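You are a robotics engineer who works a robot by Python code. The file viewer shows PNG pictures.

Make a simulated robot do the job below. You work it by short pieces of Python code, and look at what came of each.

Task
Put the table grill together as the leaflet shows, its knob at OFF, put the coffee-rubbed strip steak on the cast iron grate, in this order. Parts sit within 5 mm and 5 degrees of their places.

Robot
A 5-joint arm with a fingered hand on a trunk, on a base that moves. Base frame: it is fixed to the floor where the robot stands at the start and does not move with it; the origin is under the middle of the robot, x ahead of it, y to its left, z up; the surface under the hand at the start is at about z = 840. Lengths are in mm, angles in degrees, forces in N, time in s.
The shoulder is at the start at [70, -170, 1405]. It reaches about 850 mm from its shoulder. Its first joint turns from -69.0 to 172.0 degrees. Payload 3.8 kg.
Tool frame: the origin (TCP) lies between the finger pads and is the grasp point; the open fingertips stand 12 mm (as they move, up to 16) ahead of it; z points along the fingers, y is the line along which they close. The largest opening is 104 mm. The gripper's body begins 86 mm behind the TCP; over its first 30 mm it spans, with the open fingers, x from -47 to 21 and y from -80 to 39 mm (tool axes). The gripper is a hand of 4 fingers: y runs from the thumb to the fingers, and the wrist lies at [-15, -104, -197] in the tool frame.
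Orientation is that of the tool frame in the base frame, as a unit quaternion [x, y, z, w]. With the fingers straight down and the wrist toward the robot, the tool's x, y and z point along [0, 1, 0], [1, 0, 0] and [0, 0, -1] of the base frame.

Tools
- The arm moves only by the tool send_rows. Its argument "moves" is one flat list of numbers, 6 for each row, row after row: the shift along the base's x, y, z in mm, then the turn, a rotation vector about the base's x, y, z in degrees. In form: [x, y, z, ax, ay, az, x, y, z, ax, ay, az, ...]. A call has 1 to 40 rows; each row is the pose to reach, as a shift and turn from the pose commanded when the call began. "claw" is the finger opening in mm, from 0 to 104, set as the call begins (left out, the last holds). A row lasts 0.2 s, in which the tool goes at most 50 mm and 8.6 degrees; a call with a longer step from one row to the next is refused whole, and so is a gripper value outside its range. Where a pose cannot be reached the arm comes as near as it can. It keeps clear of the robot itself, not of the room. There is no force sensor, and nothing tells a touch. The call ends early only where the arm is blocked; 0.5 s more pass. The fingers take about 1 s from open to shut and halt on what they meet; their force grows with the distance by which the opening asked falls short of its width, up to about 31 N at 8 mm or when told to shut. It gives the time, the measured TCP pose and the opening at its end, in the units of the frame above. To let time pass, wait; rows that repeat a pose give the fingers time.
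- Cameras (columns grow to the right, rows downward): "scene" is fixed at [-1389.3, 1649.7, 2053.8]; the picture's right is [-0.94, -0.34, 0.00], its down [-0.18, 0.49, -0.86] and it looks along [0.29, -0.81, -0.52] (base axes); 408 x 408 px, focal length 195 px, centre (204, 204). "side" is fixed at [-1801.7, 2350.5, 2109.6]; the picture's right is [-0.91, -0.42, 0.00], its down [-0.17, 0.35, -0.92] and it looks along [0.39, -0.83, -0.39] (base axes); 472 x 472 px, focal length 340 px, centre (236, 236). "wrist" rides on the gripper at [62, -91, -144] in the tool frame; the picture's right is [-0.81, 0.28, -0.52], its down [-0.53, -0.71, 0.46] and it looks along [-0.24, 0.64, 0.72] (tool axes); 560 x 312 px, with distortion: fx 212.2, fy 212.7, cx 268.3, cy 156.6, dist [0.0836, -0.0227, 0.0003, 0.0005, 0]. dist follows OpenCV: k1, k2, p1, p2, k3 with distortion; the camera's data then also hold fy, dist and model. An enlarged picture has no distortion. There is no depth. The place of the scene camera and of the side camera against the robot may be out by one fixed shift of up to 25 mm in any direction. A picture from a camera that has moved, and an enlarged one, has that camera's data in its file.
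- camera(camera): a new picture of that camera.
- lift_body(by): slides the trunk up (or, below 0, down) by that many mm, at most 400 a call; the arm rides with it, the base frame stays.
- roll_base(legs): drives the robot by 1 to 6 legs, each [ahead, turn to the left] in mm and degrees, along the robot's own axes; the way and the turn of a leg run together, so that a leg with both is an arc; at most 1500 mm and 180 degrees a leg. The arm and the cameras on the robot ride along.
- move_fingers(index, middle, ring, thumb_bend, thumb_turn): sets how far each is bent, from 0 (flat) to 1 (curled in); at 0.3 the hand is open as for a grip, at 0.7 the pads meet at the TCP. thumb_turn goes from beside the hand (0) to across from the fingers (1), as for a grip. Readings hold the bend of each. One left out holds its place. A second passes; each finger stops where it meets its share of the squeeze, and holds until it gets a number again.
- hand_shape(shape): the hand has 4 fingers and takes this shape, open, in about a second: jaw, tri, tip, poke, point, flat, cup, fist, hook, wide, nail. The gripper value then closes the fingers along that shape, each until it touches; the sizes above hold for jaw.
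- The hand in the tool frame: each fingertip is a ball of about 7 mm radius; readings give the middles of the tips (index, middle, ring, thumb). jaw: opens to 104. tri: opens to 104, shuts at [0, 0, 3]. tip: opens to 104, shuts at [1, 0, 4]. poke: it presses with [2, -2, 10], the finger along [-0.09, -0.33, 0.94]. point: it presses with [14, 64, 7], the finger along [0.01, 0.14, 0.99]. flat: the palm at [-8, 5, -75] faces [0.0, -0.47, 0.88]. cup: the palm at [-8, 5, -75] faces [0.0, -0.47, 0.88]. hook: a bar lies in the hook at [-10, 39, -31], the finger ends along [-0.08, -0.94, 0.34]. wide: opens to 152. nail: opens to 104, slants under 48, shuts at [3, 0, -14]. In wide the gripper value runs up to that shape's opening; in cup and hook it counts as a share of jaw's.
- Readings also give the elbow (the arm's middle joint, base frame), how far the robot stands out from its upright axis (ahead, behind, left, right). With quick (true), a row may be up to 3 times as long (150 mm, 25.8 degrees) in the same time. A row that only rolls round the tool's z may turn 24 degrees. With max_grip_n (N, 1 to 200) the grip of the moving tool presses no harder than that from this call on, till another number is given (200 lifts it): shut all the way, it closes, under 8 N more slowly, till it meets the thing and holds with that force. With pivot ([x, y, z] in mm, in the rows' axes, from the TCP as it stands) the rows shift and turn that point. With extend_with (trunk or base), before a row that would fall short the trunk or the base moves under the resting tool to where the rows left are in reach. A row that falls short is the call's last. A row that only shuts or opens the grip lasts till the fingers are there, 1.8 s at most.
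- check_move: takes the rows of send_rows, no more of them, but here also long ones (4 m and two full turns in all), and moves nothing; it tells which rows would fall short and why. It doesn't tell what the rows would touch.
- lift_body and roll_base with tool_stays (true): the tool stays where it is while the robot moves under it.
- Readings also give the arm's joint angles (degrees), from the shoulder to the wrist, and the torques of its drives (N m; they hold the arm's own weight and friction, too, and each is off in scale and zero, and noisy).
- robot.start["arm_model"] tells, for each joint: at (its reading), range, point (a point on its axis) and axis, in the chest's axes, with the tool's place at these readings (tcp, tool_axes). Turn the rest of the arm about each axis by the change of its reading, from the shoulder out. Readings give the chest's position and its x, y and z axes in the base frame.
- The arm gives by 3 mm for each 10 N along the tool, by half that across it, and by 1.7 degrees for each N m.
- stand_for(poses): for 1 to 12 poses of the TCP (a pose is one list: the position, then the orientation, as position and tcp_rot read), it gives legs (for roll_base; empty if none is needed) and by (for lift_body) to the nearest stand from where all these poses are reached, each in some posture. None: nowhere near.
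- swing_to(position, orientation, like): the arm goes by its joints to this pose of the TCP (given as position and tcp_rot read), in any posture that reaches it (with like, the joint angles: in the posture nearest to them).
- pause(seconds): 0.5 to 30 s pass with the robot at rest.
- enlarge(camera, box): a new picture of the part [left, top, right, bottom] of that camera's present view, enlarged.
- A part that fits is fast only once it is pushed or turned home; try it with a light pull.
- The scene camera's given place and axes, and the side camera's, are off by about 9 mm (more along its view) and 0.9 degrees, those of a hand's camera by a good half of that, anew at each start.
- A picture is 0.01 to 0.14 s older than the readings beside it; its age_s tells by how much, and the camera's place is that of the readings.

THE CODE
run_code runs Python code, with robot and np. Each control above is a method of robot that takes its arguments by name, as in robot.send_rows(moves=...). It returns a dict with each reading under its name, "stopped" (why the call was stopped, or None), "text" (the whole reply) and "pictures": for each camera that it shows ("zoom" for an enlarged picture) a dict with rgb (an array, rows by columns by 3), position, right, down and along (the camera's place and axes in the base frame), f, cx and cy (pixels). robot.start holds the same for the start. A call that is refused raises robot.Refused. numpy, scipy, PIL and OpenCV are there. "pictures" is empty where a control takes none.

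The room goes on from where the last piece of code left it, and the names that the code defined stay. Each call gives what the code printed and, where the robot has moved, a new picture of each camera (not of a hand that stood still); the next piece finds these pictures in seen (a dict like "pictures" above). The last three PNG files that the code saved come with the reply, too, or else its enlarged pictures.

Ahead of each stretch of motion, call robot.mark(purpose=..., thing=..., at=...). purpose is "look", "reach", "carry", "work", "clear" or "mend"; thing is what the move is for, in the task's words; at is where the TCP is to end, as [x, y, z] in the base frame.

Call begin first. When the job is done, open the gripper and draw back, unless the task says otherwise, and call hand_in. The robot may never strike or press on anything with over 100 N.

Request:
begin()

```text
The code runs in /workdir/runs/start0.
time_s: 0.0
position: [451.8, -422.3, 1027.6]
tcp_rot: [0.707, 0.707, 0.0, 0.0]
width: 103.5
shape: jaw
bend: [0.3, 0.3, 0.3, 0.3, 0.97]
fingertips: [[6.4, 57.6, 2.5], [-11.4, 58.7, 4.4], [-28.0, 58.5, -0.3], [0.0, -59.3, 1.7]]
joint angles: [-53.0, 113.0, 0.0, 106.1, 0.0, -16.1, 113.0]
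joint torques: [9.72, 5.95, 1.59, -0.49, -0.16, -0.43, -0.02]
elbow: [196.4, -485.1, 1462.5]
trunk travel left (down, up): [-858.0, 82.0]
robot x, y, heading: [0.6, -0.4, -0.1]
stands out: [528.0, 272.0, 309.0, 554.0]
chest position: [0.4, -0.5, 1404.8]
chest axes: [[1.0, 0.0, 0.0], [0.0, 1.0, 0.0003], [0.0, -0.0003, 1.0]]
at 0 s; pictures: scene, wrist, side
```

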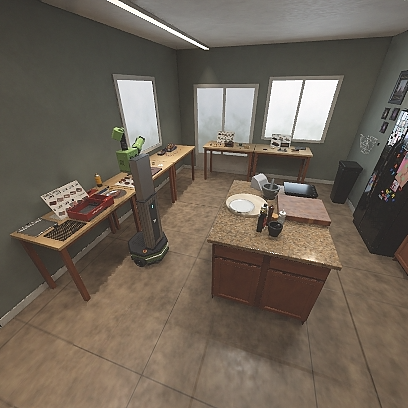

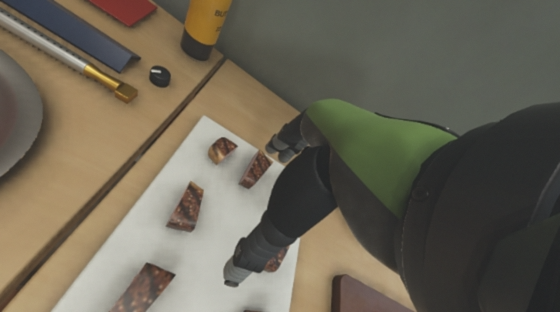

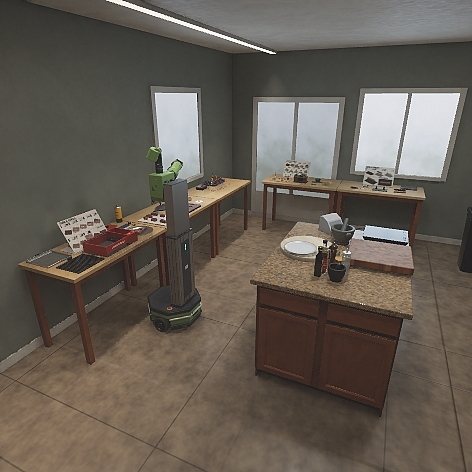

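```python
from PIL import Image
import cv2
print(robot.start.keys())
print(robot.start['arm_model'])
def save(p,name,scale=1):
    im=Image.fromarray(p['rgb'] if isinstance(p,dict) else p)
    if scale!=1: im=im.resize((int(im.width*scale),int(im.height*scale)),Image.LANCZOS)
    im.save(name)
z1=robot.enlarge(camera='side',box=[15,195,175,295])['pictures']['zoom']
print(z1['rgb'].shape, {k:v for k,v in z1.items() if k!='rgb'})
z2=robot.enlarge(camera='side',box=[50,200,120,270])['pictures']['zoom']
z3=robot.enlarge(camera='scene',box=[5,165,145,255])['pictures']['zoom']
save(z1,'a.png');save(z2,'b.png');save(z3,'c.png')
```

```text
dict_keys(['stopped', 'text', 'time_s', 'position', 'tcp_rot', 'width', 'shape', 'bend', 'fingertips', 'joint angles', 'joint torques', 'elbow', 'trunk travel left (down, up)', 'robot x, y, heading', 'stands out', 'chest position', 'chest axes', 'pictures', 'arm_model'])
{'at': [-53.0, 113.01, 0.0, 106.07, 0.0, -16.07, 113.01], 'range': [[-66.0, 170.0], [-23.0, 147.0], [0.0, 0.0], [2.0, 144.0], [0.0, 0.0], [-115.0, 115.0], [-172.0, 172.0]], 'point': [[69.9, -100.0, 0.1], [69.9, -169.2, 0.1], [101.7, -262.9, 24.1], [193.8, -481.7, 56.4], [252.2, -484.8, -19.0], [347.1, -435.7, -179.4], [380.2, -435.7, -223.4]], 'axis': [[0.0, -1.0, 0.0003], [-0.6019, 0.0002, 0.7986], [0.0, 0.0, 0.0], [0.735, 0.3911, 0.5539], [0.0, 0.0, 0.0], [0.735, 0.3911, 0.5539], [0.6019, -0.0002, -0.7986]], 'slides': [False, False, False, False, False, False, False], 'tcp': [451.5, -420.8, -376.7], 'tool_axes': [[-0.0001, 1.0, -0.0003], [1.0, 0.0001, 0.0001], [0.0001, -0.0003, -1.0]]}
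(472, 472, 3) {'position': array([-1801.7,  2350.5,  2109.6]), 'right': array([-0.9055, -0.4244,  0.    ]), 'down': array([-0.1656,  0.3534, -0.9207]), 'along': array([ 0.3908, -0.8337, -0.3903]), 'f': 1004.1, 'cx': 652.0, 'cy': 209.4, 'age_s': 0.083}
at 0 s; pictures: a.png, b.png, c.png
```

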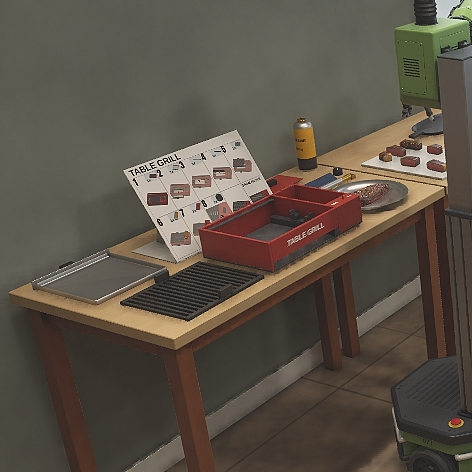

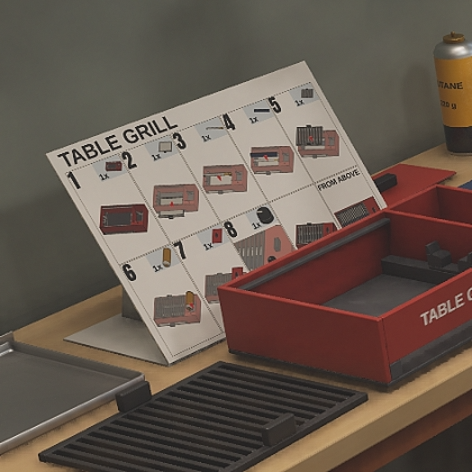

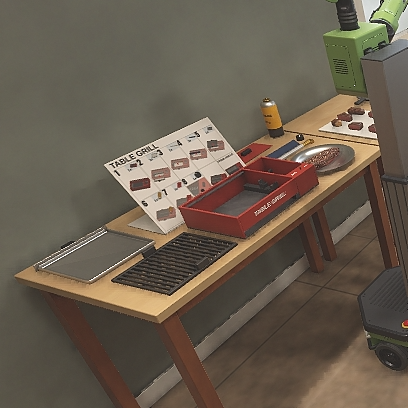

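```python
def zoom(cam,box):
    return robot.enlarge(camera=cam,box=box)['pictures']['zoom']
zA=zoom('side',[55,205,115,265]); save(zA,'a.png',2)
zB=zoom('side',[95,195,174,274]); save(zB,'b.png',2)
zC=zoom('scene',[35,170,103,238]); save(zC,'c.png',2.3)
```

```text
at 0 s; pictures: a.png, b.png, c.png
```

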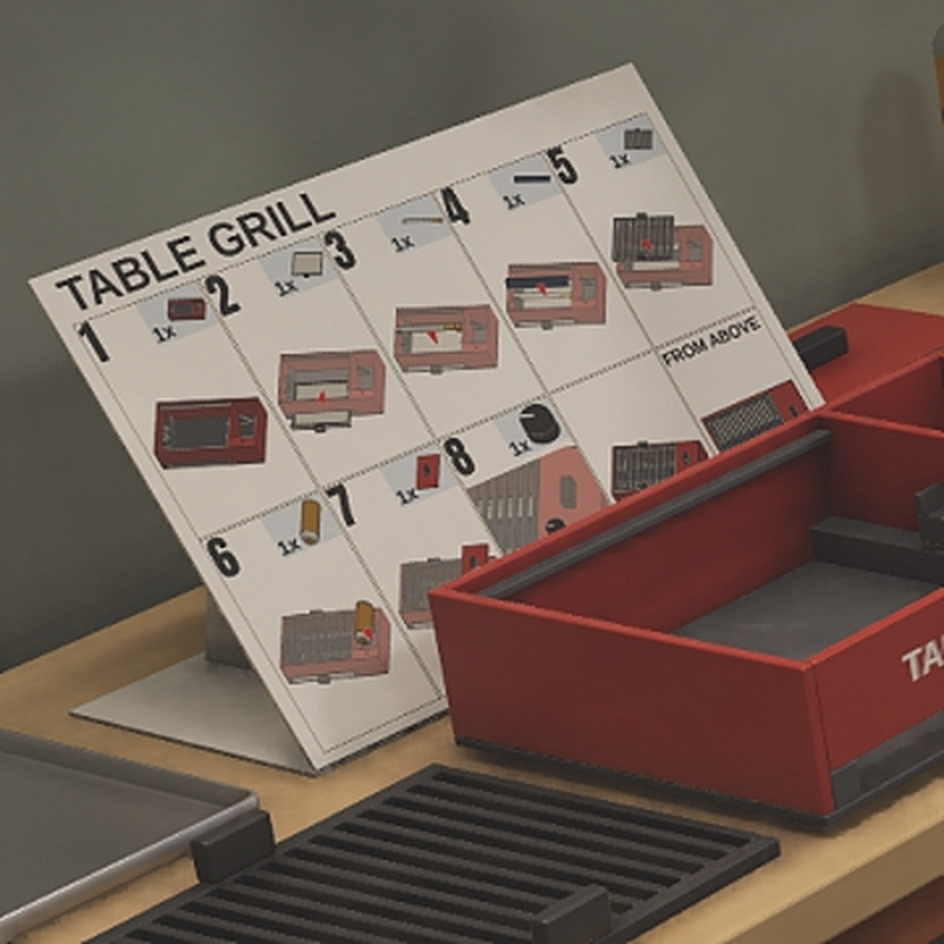

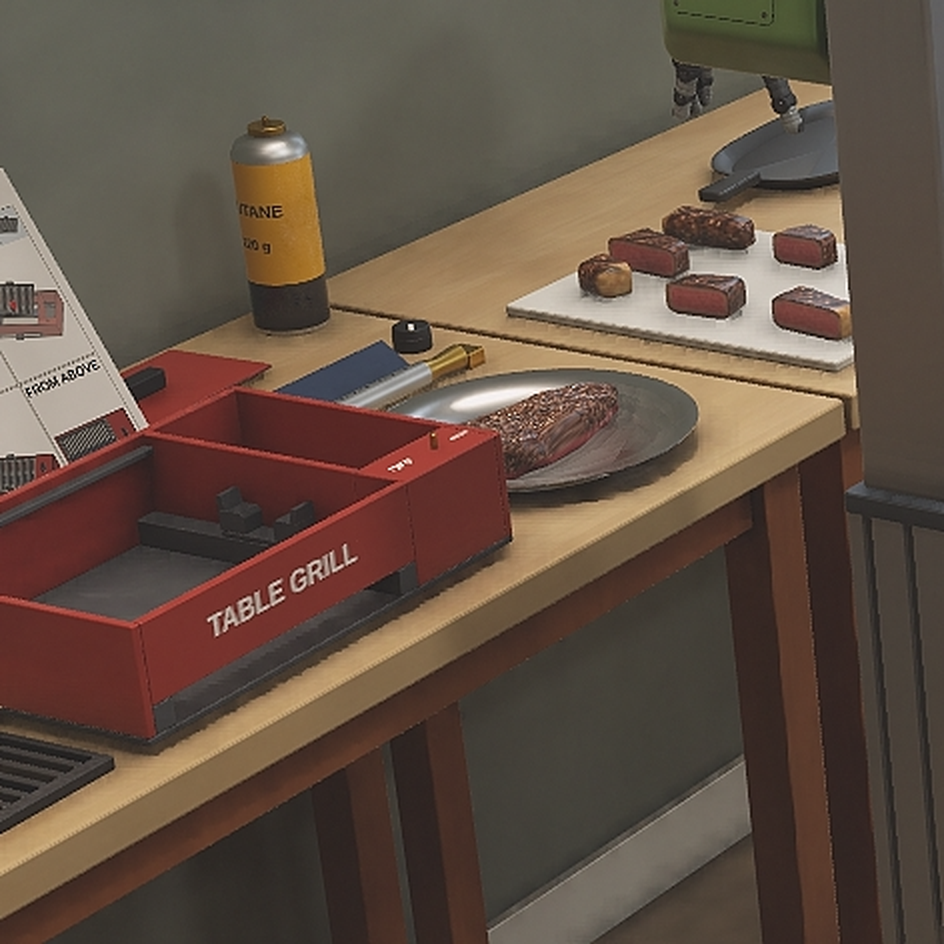

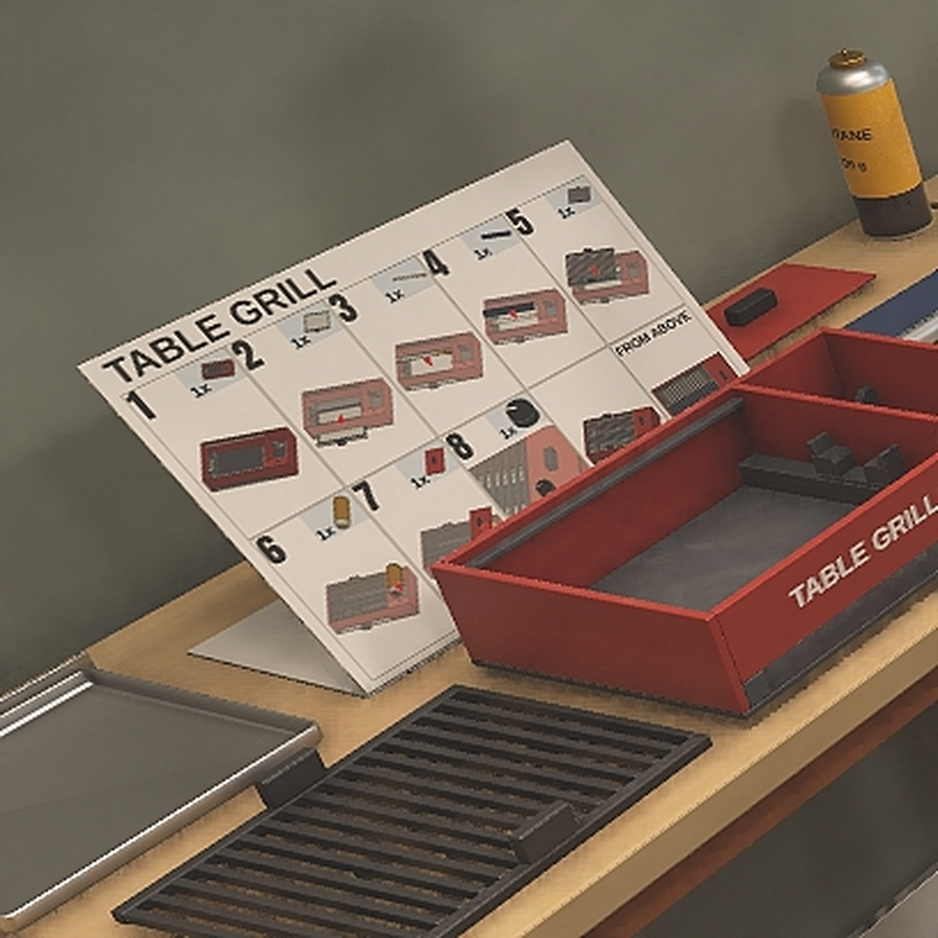

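```python
zD=zoom('side',[15,225,94,304]); save(zD,'a.png',2)
zE=zoom('scene',[80,160,148,228]); save(zE,'b.png',2.3)
zF=zoom('scene',[5,195,73,263]); save(zF,'c.png',2.3)
w0=robot.start['pictures']['wrist']
print({k:v for k,v in w0.items() if k!='rgb'})
for c in ['scene','side']: print({k:v for k,v in robot.start['pictures'][c].items() if k!='rgb'})
```

```text
{'position': array([ 359.5, -359.8, 1170.2]), 'right': array([ 0.2754, -0.8117,  0.515 ]), 'down': array([-0.7138, -0.5316, -0.4561]), 'along': array([ 0.6439, -0.2419, -0.7258]), 'f': 212.2, 'cx': 268.3, 'cy': 156.6, 'fy': 212.7, 'dist': array([ 0.0836, -0.0227,  0.0003,  0.0005,  0.    ]), 'model': 'radial', 'age_s': 0.023}
{'position': array([-1389.3,  1649.7,  2053.8]), 'right': array([-0.941 , -0.3383,  0.    ]), 'down': array([-0.1751,  0.4872, -0.8556]), 'along': array([ 0.2894, -0.8051, -0.5177]), 'f': 195.0, 'cx': 204.0, 'cy': 204.0, 'age_s': 0.097}
{'position': array([-1801.7,  2350.5,  2109.6]), 'right': array([-0.9055, -0.4244,  0.    ]), 'down': array([-0.1656,  0.3534, -0.9207]), 'along': array([ 0.3908, -0.8337, -0.3903]), 'f': 340.4, 'cx': 236.0, 'cy': 236.0, 'age_s': 0.083}
at 0 s; pictures: a.png, b.png, c.png
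```

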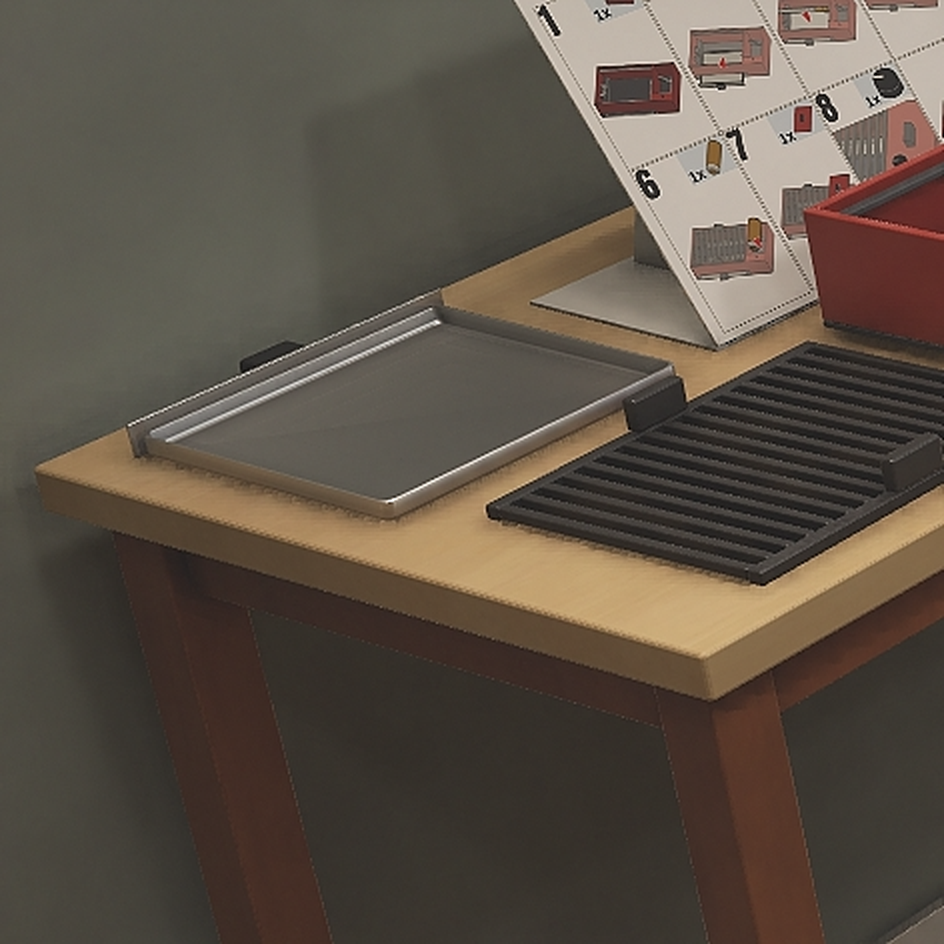

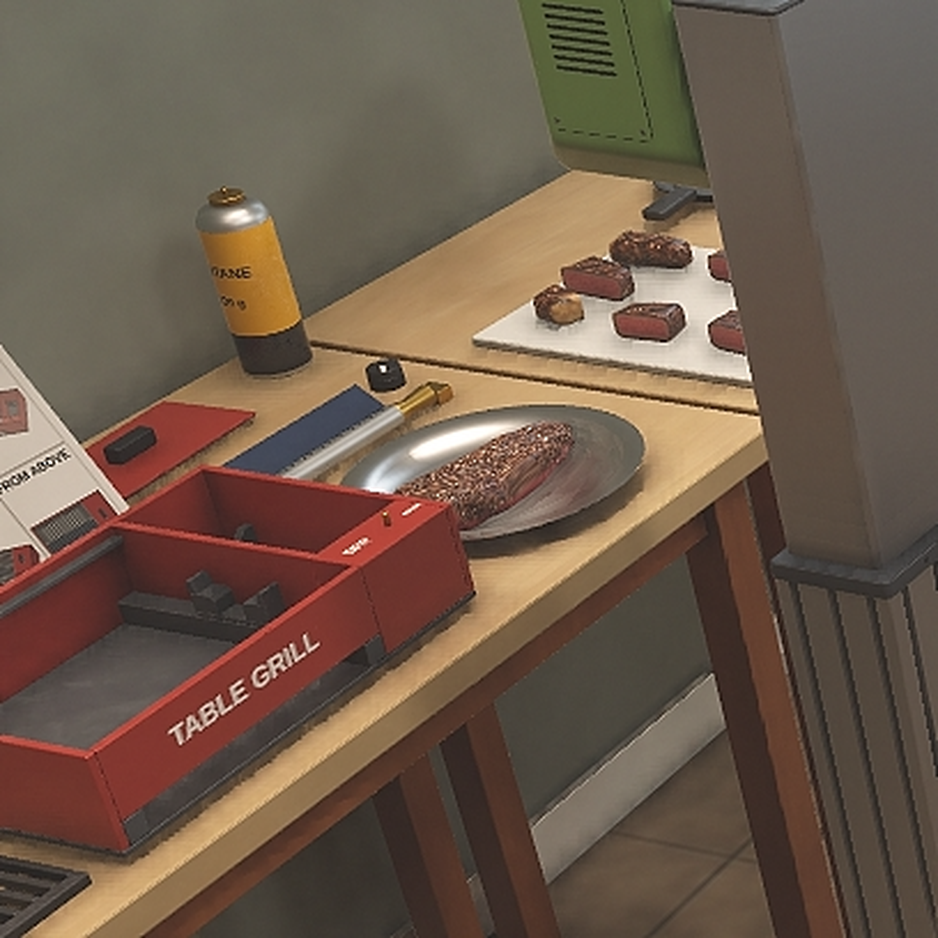

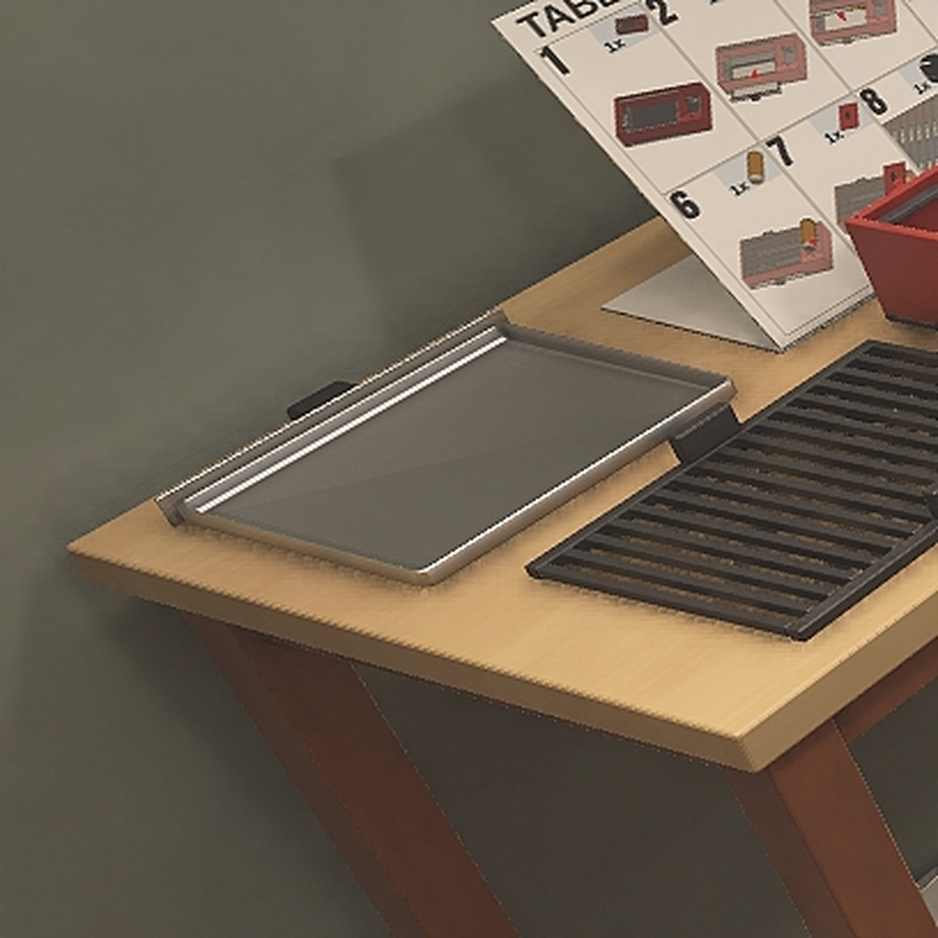

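```python
zw=zoom('wrist',[0,0,280,156]); save(zw,'a.png',2)
print({k:v for k,v in zw.items() if k!='rgb'},zw['rgb'].shape)
zw2=zoom('wrist',[80,100,380,312]); save(zw2,'b.png',2)
save(zoom('side',[120,160,260,260]),'c.png',2)
```

```text
{'position': array([ 359.5, -359.8, 1170.2]), 'right': array([ 0.2754, -0.8117,  0.515 ]), 'down': array([-0.7138, -0.5316, -0.4561]), 'along': array([ 0.6439, -0.2419, -0.7258]), 'f': 440.6, 'cx': 527.9, 'cy': 313.0, 'age_s': 0.023} (312, 560, 3)
at 0 s; pictures: a.png, b.png, c.png
```

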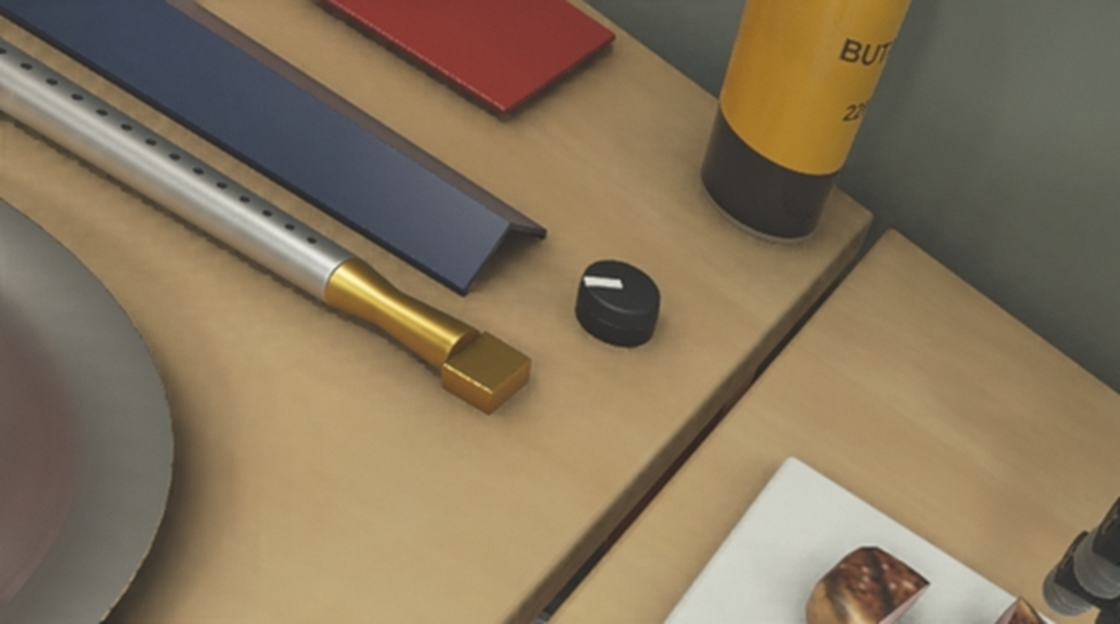

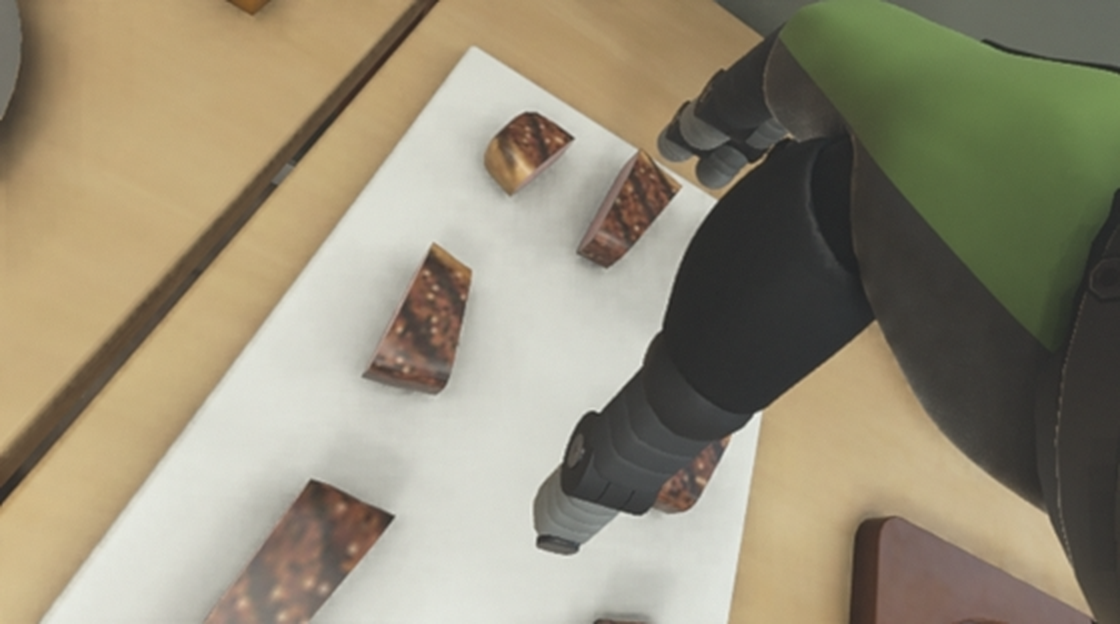

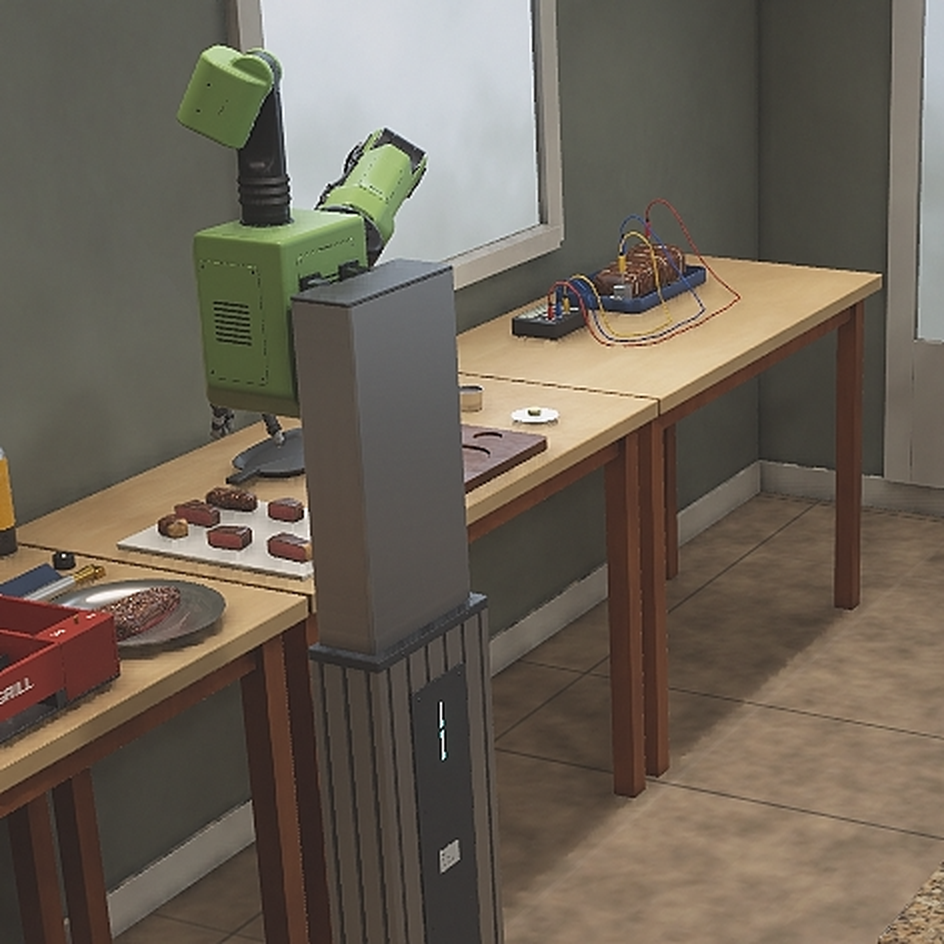

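```python
from scipy.spatial.transform import Rotation as Rot
from scipy.optimize import least_squares
np.set_printoptions(precision=2,suppress=True,linewidth=160)
def ray(c,u,v):
    if 'dist' in c and c.get('dist') is not None:
        K=np.array([[c['f'],0,c['cx']],[0,c.get('fy',c['f']),c['cy']],[0,0,1]])
        x,y=cv2.undistortPoints(np.array([[[u,v]]],float),K,np.array(c['dist']))[0,0]
    else:
        x=(u-c['cx'])/c['f'];y=(v-c['cy'])/c['f']
    d=np.array(c['right'])*x+np.array(c['down'])*y+np.array(c['along'])
    return np.array(c['position'],float),d/np.linalg.norm(d)
def onz(c,u,v,z):
    p,d=ray(c,u,v);return p+d*(z-p[2])/d[2]
def tri(*obs):
    A=np.zeros((3,3));b=np.zeros(3);rs=[]
    for c,u,v in obs:
        p,d=ray(c,u,v);M=np.eye(3)-np.outer(d,d);A+=M;b+=M@p;rs.append((p,M))
    X=np.linalg.solve(A,b)
    return X,[round(float(np.linalg.norm(M@(X-p))),1) for p,M in rs]
def proj(c,P):
    P=np.asarray(P,float);Q=P-np.array(c['position'])
    z=Q@np.array(c['along']);x=Q@np.array(c['right'])/z;y=Q@np.array(c['down'])/z
    if 'dist' in c and c.get('dist') is not None:
        k1,k2,p1,p2,k3=c['dist'];r2=x*x+y*y;s=1+k1*r2+k2*r2*r2+k3*r2**3
        bad=r2>3.5
        x,y=x*s+2*p1*x*y+p2*(r2+2*x*x),y*s+p1*(r2+2*y*y)+2*p2*x*y
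        x=np.where(bad,1e3,x)
    u=c['f']*x+c['cx'];v=c.get('fy',c['f'])*y+c['cy']
    u=np.where(z<=0,-1e4,u)
    return np.stack([u,v],-1)
def ortho(c,z,xr,yr,s=1.0,grid=50):
    # picture: up = +x, left = +y
    xs=np.arange(xr[1],xr[0],-1/s);ys=np.arange(yr[1],yr[0],-1/s)
    X,Y=np.meshgrid(xs,ys,indexing='ij')
    uv=proj(c,np.stack([X,Y,np.full_like(X,z)],-1)).astype(np.float32)
    im=cv2.remap(c['rgb'],uv[...,0]-0.5,uv[...,1]-0.5,cv2.INTER_CUBIC)
    im=np.ascontiguousarray(im)
    if grid:
        ov=im.copy()
        for x in np.arange(np.ceil(xr[0]/grid)*grid,xr[1],grid):
            r=int(round((xr[1]-x)*s));cv2.line(ov,(0,r),(im.shape[1],r),(0,255,255),1);cv2.putText(im,str(int(x)),(2,r-2),0,0.4,(255,255,0),1);cv2.putText(ov,str(int(x)),(2,r-2),0,0.4,(255,255,0),1)
        for y in np.arange(np.ceil(yr[0]/grid)*grid,yr[1],grid):
            r=int(round((yr[1]-y)*s));cv2.line(ov,(r,0),(r,im.shape[0]),(0,255,255),1);cv2.putText(im,str(int(y)),(r+2,12),0,0.4,(255,255,0),1);cv2.putText(ov,str(int(y)),(r+2,12),0,0.4,(255,255,0),1)
        im=cv2.addWeighted(im,0.75,ov,0.25,0)
    return im
print('knob top',tri((zw,618/2,283/2),(zB,411/2,327/2),(zE,384/2.3,366/2.3)))
print('knob top',tri((zw,618/2,283/2),(zB,411/2,327/2)))
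print('board corner',tri((zw,791/2,458/2),(zB,507/2,305/2),(zE,473/2.3,339/2.3)))
print('lid corner',tri((zw,614/2,37/2),(zB,176/2,350/2),(zE,164/2.3,403/2.3)))
print('table corner',tri((zD,707/2,659/2),(zF,742/2.3,738/2.3)))
print('table corner',tri((zD,36/2,470/2),(zF,68/2.3,546/2.3)))
zS=zoom('side',[15,195,175,295]); zT=zoom('scene',[5,165,145,255])
save(ortho(zS,840,(200,900),(-400,1300),0.8,100),'a.png');save(ortho(zT,840,(200,900),(-400,1300),0.8,100),'b.png')
save(ortho(w0,840,(200,900),(-600,200),1.2,100),'c.png')
```

```text
knob top (array([ 672.84, -211.28,  848.31]), [1.4, 27.9, 28.0])
knob top (array([ 657.35, -219.34,  847.21]), [12.9, 12.9])
board corner (array([ 654.16, -314.36,  835.89]), [2.0, 27.7, 29.2])
lid corner (array([ 845.33, -100.09,  833.91]), [2.2, 29.3, 29.9])
table corner (array([168.84, 917.1 , 868.94]), [13.6, 13.6])
table corner (array([712.39, 957.76, 896.67]), [12.8, 12.8])
at 0 s; pictures: a.png, b.png, c.png
```

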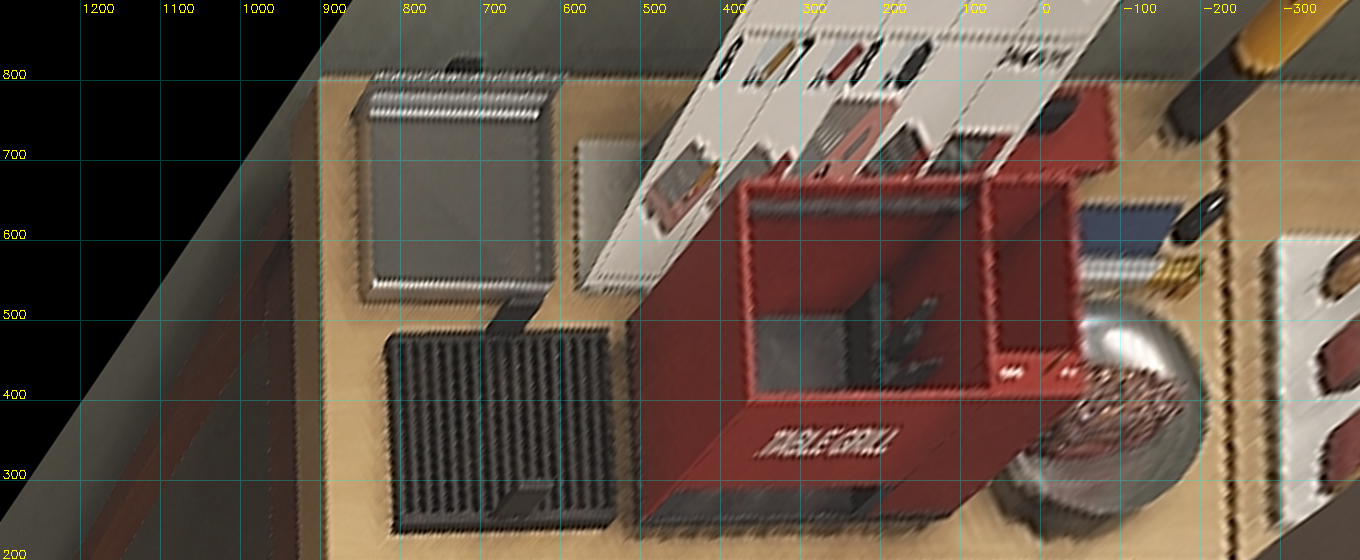

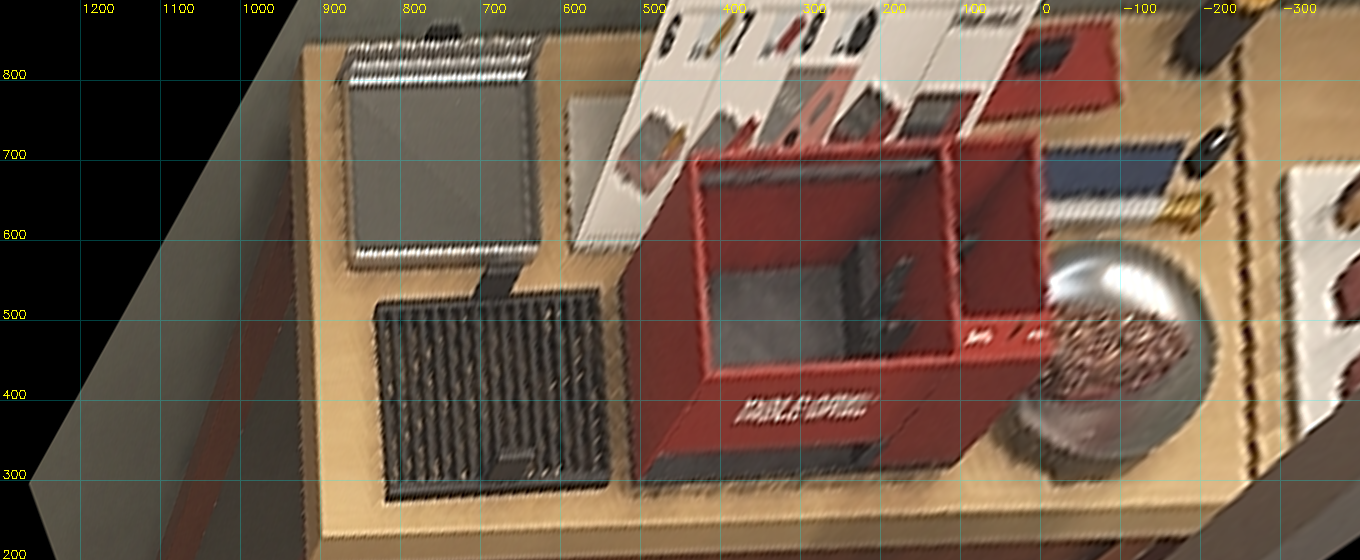

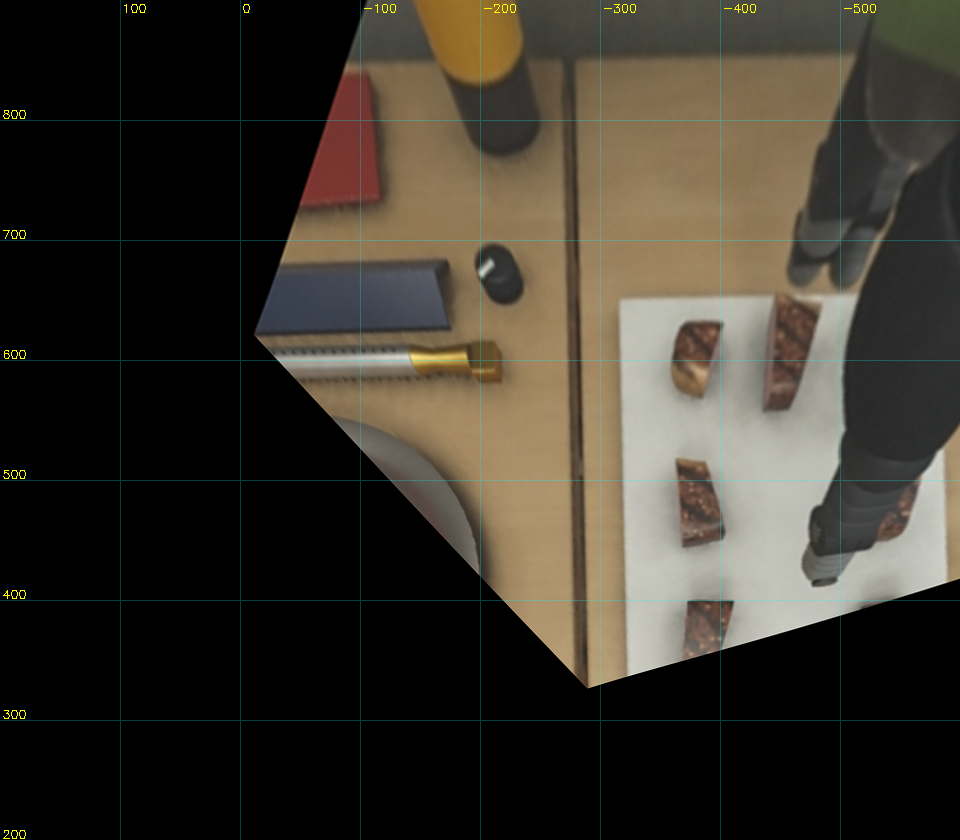

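```python
AM=robot.start['arm_model']
JI=[0,1,3,5,6]
Q0=np.array(AM['at'])[JI]; PT=np.array(AM['point'])[JI]; AX=np.array(AM['axis'])[JI]; AX=AX/np.linalg.norm(AX,axis=1)[:,None]
RG=np.array(AM['range'])[JI]
TC0=np.array(AM['tcp']); R0=np.array(AM['tool_axes']).T
def rodr(a,t):
    K=np.array([[0,-a[2],a[1]],[a[2],0,-a[0]],[-a[1],a[0],0]]);return np.eye(3)+np.sin(t)*K+(1-np.cos(t))*K@K
def fk(q,full=False):
    R=np.eye(3);t=np.zeros(3);pts=[];axs=[]
    for i in range(5):
        pts.append(R@PT[i]+t);axs.append(R@AX[i])
        Ri=rodr(AX[i],np.radians(q[i]-Q0[i]));ti=PT[i]-Ri@PT[i]
        t=R@ti+t;R=R@Ri
    if full: return R@TC0+t,R@R0,np.array(pts),np.array(axs)
    return R@TC0+t,R@R0
for q in [Q0,[0,0,0,0,0],[0,0,90,0,0],[0,90,90,0,0]]:
    p,R,pts,axs=fk(q,True);print(q,p,'\n',R.T,'\n',pts,'\n',axs)
print('wrist in tool',R0.T@(PT[3]-TC0),R0.T@(PT[4]-TC0),R0.T@AX[4])
import time
for mv in ([0,0,100,0,0,0],[100,0,0,0,0,0],[0,200,0,0,0,0],[0,0,0,0,0,45],[0,0,0,0,0,-45],[0,0,0,0,0,90],[0,0,0,0,0,-90]):
    r=robot.check_move(moves=mv);print(mv,r['text']); 
print(r.keys())
```

```text
[-53.   113.01 106.07 -16.07 113.01] [ 451.5 -420.8 -376.7] 
 [[-0.  1. -0.]
 [ 1.  0.  0.]
 [ 0. -0. -1.]] 
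 [[  69.9 -100.     0.1]
 [  69.9 -169.2    0.1]
 [ 193.8 -481.7   56.4]
 [ 347.1 -435.7 -179.4]
 [ 380.2 -435.7 -223.4]] 
 [[ 0.   -1.    0.  ]
 [-0.6   0.    0.8 ]
 [ 0.74  0.39  0.55]
 [ 0.74  0.39  0.55]
 [ 0.6  -0.   -0.8 ]]
[0, 0, 0, 0, 0] [  34.77 -154.59 -843.29] 
 [[-0.   1.  -0. ]
 [ 0.8 -0.  -0.6]
 [-0.6 -0.  -0.8]] 
 [[  69.9  -100.      0.1 ]
 [  69.92 -169.2     0.11]
 [  99.62 -169.35 -339.44]
 [  70.05 -169.51 -622.89]
 [  70.08 -169.48 -677.95]] 
 [[ 0. -1.  0.]
 [-1. -0. -0.]
 [ 0. -1.  0.]
 [ 0. -1.  0.]
 [ 0. -0. -1.]]
[0, 0, 90, 0, 0] [ 603.47 -154.43 -404.3 ] 
 [[-0.   1.  -0. ]
 [ 0.6  0.   0.8]
 [ 0.8 -0.  -0.6]] 
 [[  69.9  -100.      0.1 ]
 [  69.92 -169.2     0.11]
 [  99.62 -169.35 -339.44]
 [ 383.07 -169.41 -369.02]
 [ 438.13 -169.37 -368.99]] 
 [[ 0. -1.  0.]
 [-1. -0. -0.]
 [ 0. -1.  0.]
 [ 0. -1.  0.]
 [ 1.  0.  0.]]
[0, 90, 90, 0, 0] [ 603.45 -573.64  -14.59] 
 [[ 0.  -0.  -1. ]
 [ 0.6  0.8 -0. ]
 [ 0.8 -0.6  0. ]] 
 [[  69.9  -100.      0.1 ]
 [  69.92 -169.2     0.11]
 [  99.61 -508.75    0.26]
 [ 383.05 -538.34    0.36]
 [ 438.11 -538.31    0.32]] 
 [[ 0. -1.  0.]
 [-1. -0. -0.]
 [-0.  0.  1.]
 [-0.  0.  1.]
 [ 1.  0.  0.]]
wrist in tool [ -14.95 -104.38 -197.31] [ -14.94  -71.29 -153.3 ] [-0.   0.6  0.8]
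[0, 0, 100, 0, 0, 0] would fall short: row 1 (row 1: the arm can't take that pose from this posture; short by 100.0 mm and 0.0 degrees; no clear posture reaches the last pose from here; with extend_with the robot looks for a place from which the rows are in reach)
fingertips at the last pose, as now bent (base frame): [[510.0, -415.0, 1125.0], [511.0, -432.0, 1124.0], [511.0, -449.0, 1128.0], [393.0, -421.0, 1126.0]]
[100, 0, 0, 0, 0, 0] would fall short: row 1 (row 1: the arm can't take that pose from this posture; short by 98.0 mm and 0.0 degrees; the last pose is in reach with the trunk moved by -600.0 mm; with extend_with the robot looks for a place from which the rows are in reach)
fingertips at the last pose, as now bent (base frame): [[610.0, -415.0, 1025.0], [611.0, -432.0, 1024.0], [611.0, -449.0, 1028.0], [493.0, -421.0, 1026.0]]
[0, 200, 0, 0, 0, 0] would fall short: row 1 (row 1: the arm can't take that pose from this posture; short by 190.0 mm and 0.0 degrees; no clear posture reaches the last pose from here; with extend_with the robot looks for a place from which the rows are in reach)
fingertips at the last pose, as now bent (base frame): [[510.0, -215.0, 1025.0], [511.0, -232.0, 1024.0], [511.0, -249.0, 1028.0], [393.0, -221.0, 1026.0]]
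[0, 0, 0, 0, 0, 45] would fall short: row 1 (row 1: the arm can't take that pose from this posture; short by 1.0 mm and 41.0 degrees; no clear posture reaches the last pose from here; it does with the base -100.0 mm ahead and 0.0 to the left and the trunk moved by -300.0; it does with the tool turned by [-11.0, 11.0, 0.0] degrees about the base axes; with extend_with the robot looks for a place from which the rows are in reach)
fingertips at the last pose, as now bent (base frame): [[488.0, -376.0, 1025.0], [501.0, -387.0, 1024.0], [513.0, -399.0, 1028.0], [410.0, -463.0, 1026.0]]
[0, 0, 0, 0, 0, -45] would fall short: row 1 (row 1: the arm can't take that pose from this posture; short by 2.0 mm and 42.0 degrees; no clear posture reaches the last pose from here; with extend_with the robot looks for a place from which the rows are in reach)
fingertips at the last pose, as now bent (base frame): [[497.0, -458.0, 1025.0], [485.0, -471.0, 1024.0], [473.0, -483.0, 1028.0], [410.0, -379.0, 1026.0]]
[0, 0, 0, 0, 0, 90] would fall short: row 1 (row 1: the arm can't take that pose from this posture; short by 3.0 mm and 81.0 degrees; no clear posture reaches the last pose from here; with extend_with the robot looks for a place from which the rows are in reach)
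fingertips at the last pose, as now bent (base frame): [[446.0, -363.0, 1025.0], [463.0, -362.0, 1024.0], [480.0, -362.0, 1028.0], [452.0, -480.0, 1026.0]]
[0, 0, 0, 0, 0, -90] would fall short: row 1 (row 1: the arm can't take that pose from this posture; short by 3.0 mm and 83.0 degrees; no clear posture reaches the last pose from here; with extend_with the robot looks for a place from which the rows are in reach)
fingertips at the last pose, as now bent (base frame): [[458.0, -479.0, 1025.0], [441.0, -480.0, 1024.0], [424.0, -480.0, 1028.0], [452.0, -362.0, 1026.0]]
dict_keys(['stopped', 'text', 'would fall short', 'fingertips at the last pose, as now bent (base frame)', 'pictures'])
at 0 s; pictures: scene, wrist, side
```

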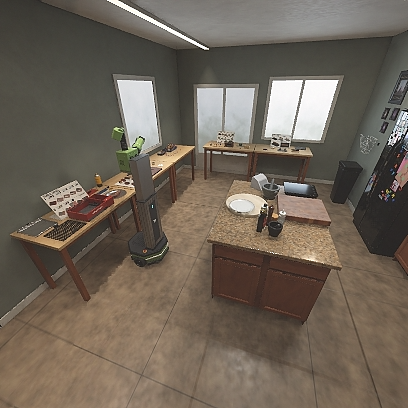

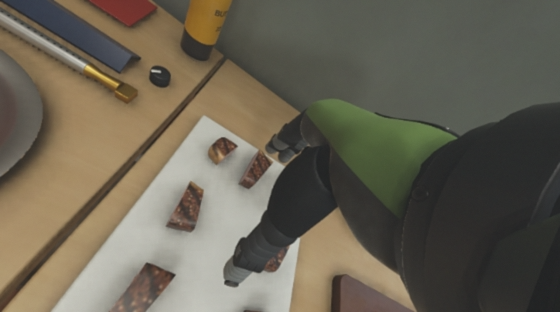

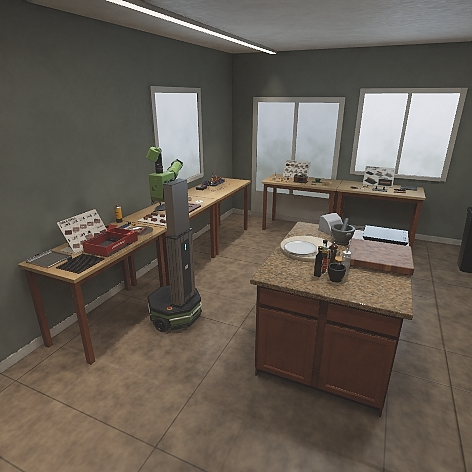

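```python
for mv in ([0,0,5,0,0,0],[0,0,10,0,0,0],[0,0,20,0,0,0],[0,0,40,0,0,0],[0,0,-10,0,0,0],[0,0,-20,0,0,0],[0,0,-40,0,0,0],[0,0,-60,0,0,0],[0,0,-100,0,0,0],[5,0,0,0,0,0],[10,0,0,0,0,0],[20,0,0,0,0,0],[-20,0,0,0,0,0],[0,20,0,0,0,0],[0,-20,0,0,0,0]):
    r=robot.check_move(moves=mv);print(mv,r['text'].split('\n')[0]); 
SH=np.array([69.9,-169.3,0.1])
W_T=R0.T@(PT[3]-TC0); A_T=R0.T@AX[4]
L1=339.55;LO=29.7;L2=np.hypot(283.45,29.57)
def Rdown(psi,pitch=0,roll=0):
    # tool y azimuth psi; pitch>0: tool z leans toward tool +y (fingers forward); roll about tool y
    c,s=np.cos(np.radians(psi)),np.sin(np.radians(psi))
    y=np.array([c,s,0]);z=np.array([0,0,-1.]);x=np.cross(y,z)
    R=np.stack([x,y,z],1)
    return R@Rot.from_euler('x',-pitch,degrees=True).as_matrix()@Rot.from_euler('y',roll,degrees=True).as_matrix()
def ik_all(p,R,hs=np.arange(-700,500,4.0)):
    # p: TCP in robot frame (z absolute); returns list of (q, chest z)
    W=p+R@W_T;a=R@A_T;out=[]
    for sn in (1,-1):
      for sj in (1,-1):
        def geo(dz):
            d=np.stack([np.full_like(dz,W[0]-SH[0]),np.full_like(dz,W[1]-SH[1]),dz],-1)
            n=np.cross(d,a);n=sn*n/(np.linalg.norm(n,axis=-1,keepdims=True)+1e-12)
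            j=np.cross(n,[0,1,0.]);j=sj*j/(np.linalg.norm(j,axis=-1,keepdims=True)+1e-12)
            u=np.cross(n,j)
            E=L1*u-LO*j
            return np.linalg.norm(d-E,axis=-1)-L2,n,j,u,E,d
        f=geo(hs)[0]
        for i in np.where(f[:-1]*f[1:]<0)[0]:
            lo,hi=hs[i],hs[i+1];flo=f[i]
            for k in range(14):
                m=(lo+hi)/2;fm=geo(np.array([m]))[0][0]
                if fm*flo>0: lo,flo=m,fm
                else: hi=m
            r,n,j,u,E,d=[v[0] for v in geo(np.array([m]))]
            if abs(r)>0.5: continue
            q1=np.degrees(np.arctan2(-j[2],-j[0]))
            R1=rodr(np.array([0,-1.,0]),np.radians(q1))
            u0=R1.T@u; q2=np.degrees(np.arctan2(-u0[1],-u0[2]))
            fo=d-E
            q3=np.degrees(np.arctan2(fo@(-j),fo@u)+np.arctan2(29.57,283.45))
            q4=np.degrees(np.arctan2(a@(-j),a@u))-q3; q4=(q4+180)%360-180
            _,Rz=fk([q1,q2,q3,q4,0]); rv=Rot.from_matrix(R@Rz.T).as_rotvec()
            q5=np.degrees(rv@a)
            q=np.array([q1,q2,q3,q4,q5])
            if q[0]<-100:q[0]+=360
            out.append((q,W[2]-m-SH[2]))
    return out
def margin(q): return float(np.min(np.minimum(q-RG[:,0],RG[:,1]-q)))
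def ik(p,R,mm=0,hr=(547,1487)):
    return [(q,h) for q,h in ik_all(np.array(p,float),R) if margin(q)>=mm and hr[0]<=h<=hr[1]]
for q,h in ik_all(np.array([451.5,-420.8,1027.6]),Rdown(0)): print(q,h,margin(q),fk(q)[0]+[0,0,h])
```

```text
[0, 0, 5, 0, 0, 0] would fall short: row 1 (row 1: the arm can't take that pose from this posture; short by 4.0 mm and 0.0 degrees; no clear posture reaches the last pose from here; it does with the tool turned by [21.0, -21.0, 0.0] degrees about the base axes; with extend_with the robot looks for a place from which the rows are in reach)
[0, 0, 10, 0, 0, 0] would fall short: row 1 (row 1: the arm can't take that pose from this posture; short by 10.0 mm and 0.0 degrees; no clear posture reaches the last pose from here; it does with the tool turned by [11.0, -11.0, 0.0] degrees about the base axes; with extend_with the robot looks for a place from which the rows are in reach)
[0, 0, 20, 0, 0, 0] would fall short: row 1 (row 1: the arm can't take that pose from this posture; short by 20.0 mm and 0.0 degrees; no clear posture reaches the last pose from here; with extend_with the robot looks for a place from which the rows are in reach)
[0, 0, 40, 0, 0, 0] would fall short: row 1 (row 1: the arm can't take that pose from this posture; short by 40.0 mm and 0.0 degrees; no clear posture reaches the last pose from here; it does with the base -200.0 mm ahead and 0.0 to the left and the trunk moved by -150.0; with extend_with the robot looks for a place from which the rows are in reach)
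[0, 0, -10, 0, 0, 0] would fall short: row 1 (row 1: the arm can't take that pose from this posture; short by 9.0 mm and 0.0 degrees; no clear posture reaches the last pose from here; it does with the tool turned by [-15.0, 0.0, 0.0] degrees about the base axes; with extend_with the robot looks for a place from which the rows are in reach)
[0, 0, -20, 0, 0, 0] would fall short: row 1 (row 1: the arm can't take that pose from this posture; short by 19.0 mm and 0.0 degrees; no clear posture reaches the last pose from here; with extend_with the robot looks for a place from which the rows are in reach)
[0, 0, -40, 0, 0, 0] would fall short: row 1 (row 1: the arm can't take that pose from this posture; short by 39.0 mm and 0.0 degrees; no clear posture reaches the last pose from here; with extend_with the robot looks for a place from which the rows are in reach)
[0, 0, -60, 0, 0, 0] would fall short: row 1 (row 1: the arm can't take that pose from this posture; short by 59.0 mm and 0.0 degrees; no clear posture reaches the last pose from here; with extend_with the robot looks for a place from which the rows are in reach)
[0, 0, -100, 0, 0, 0] would fall short: row 1 (row 1: the arm can't take that pose from this posture; short by 99.0 mm and 0.0 degrees; the last pose is in reach with the trunk moved by -100.0 mm; with extend_with the robot looks for a place from which the rows are in reach)
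[5, 0, 0, 0, 0, 0] every row is in reach
[10, 0, 0, 0, 0, 0] would fall short: row 1 (row 1: the arm can't take that pose from this posture; short by 8.0 mm and 0.0 degrees; no clear posture reaches the last pose from here; with extend_with the robot looks for a place from which the rows are in reach)
[20, 0, 0, 0, 0, 0] would fall short: row 1 (row 1: the arm can't take that pose from this posture; short by 18.0 mm and 0.0 degrees; no clear posture reaches the last pose from here; it does with the tool turned by [-21.0, -21.0, 0.0] degrees about the base axes; with extend_with the robot looks for a place from which the rows are in reach)
[-20, 0, 0, 0, 0, 0] would fall short: row 1 (row 1: the arm can't take that pose from this posture; short by 18.0 mm and 0.0 degrees; no clear posture reaches the last pose from here; it does with the base -200.0 mm ahead and 0.0 to the left and the trunk moved by -150.0; with extend_with the robot looks for a place from which the rows are in reach)
[0, 20, 0, 0, 0, 0] would fall short: row 1 (row 1: the arm can't take that pose from this posture; short by 10.0 mm and 0.0 degrees; no clear posture reaches the last pose from here; with extend_with the robot looks for a place from which the rows are in reach)
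[0, -20, 0, 0, 0, 0] would fall short: row 1 (row 1: the arm can't take that pose from this posture; short by 10.0 mm and 0.0 degrees; no clear posture reaches the last pose from here; with extend_with the robot looks for a place from which the rows are in reach)
[-53.   113.04 106.06 -16.06 113.05] 1404.405823515625 12.99887797574933 [ 451.62 -420.78 1027.79]
[-53.   150.67 -38.2  128.2  150.69] 804.5513313281248 -40.19809908254302 [ 451.49 -420.55 1027.77]
[127.    59.65 -90.25   0.25 -59.64] 1333.478089140625 -92.24708559350628 [ 451.55 -420.84 1027.75]
[ 127.     28.07   43.26 -133.26  -28.06] 762.4756477343748 -18.259313945209442 [ 451.55 -420.71 1027.76]
at 0 s; pictures: scene, wrist, side
```

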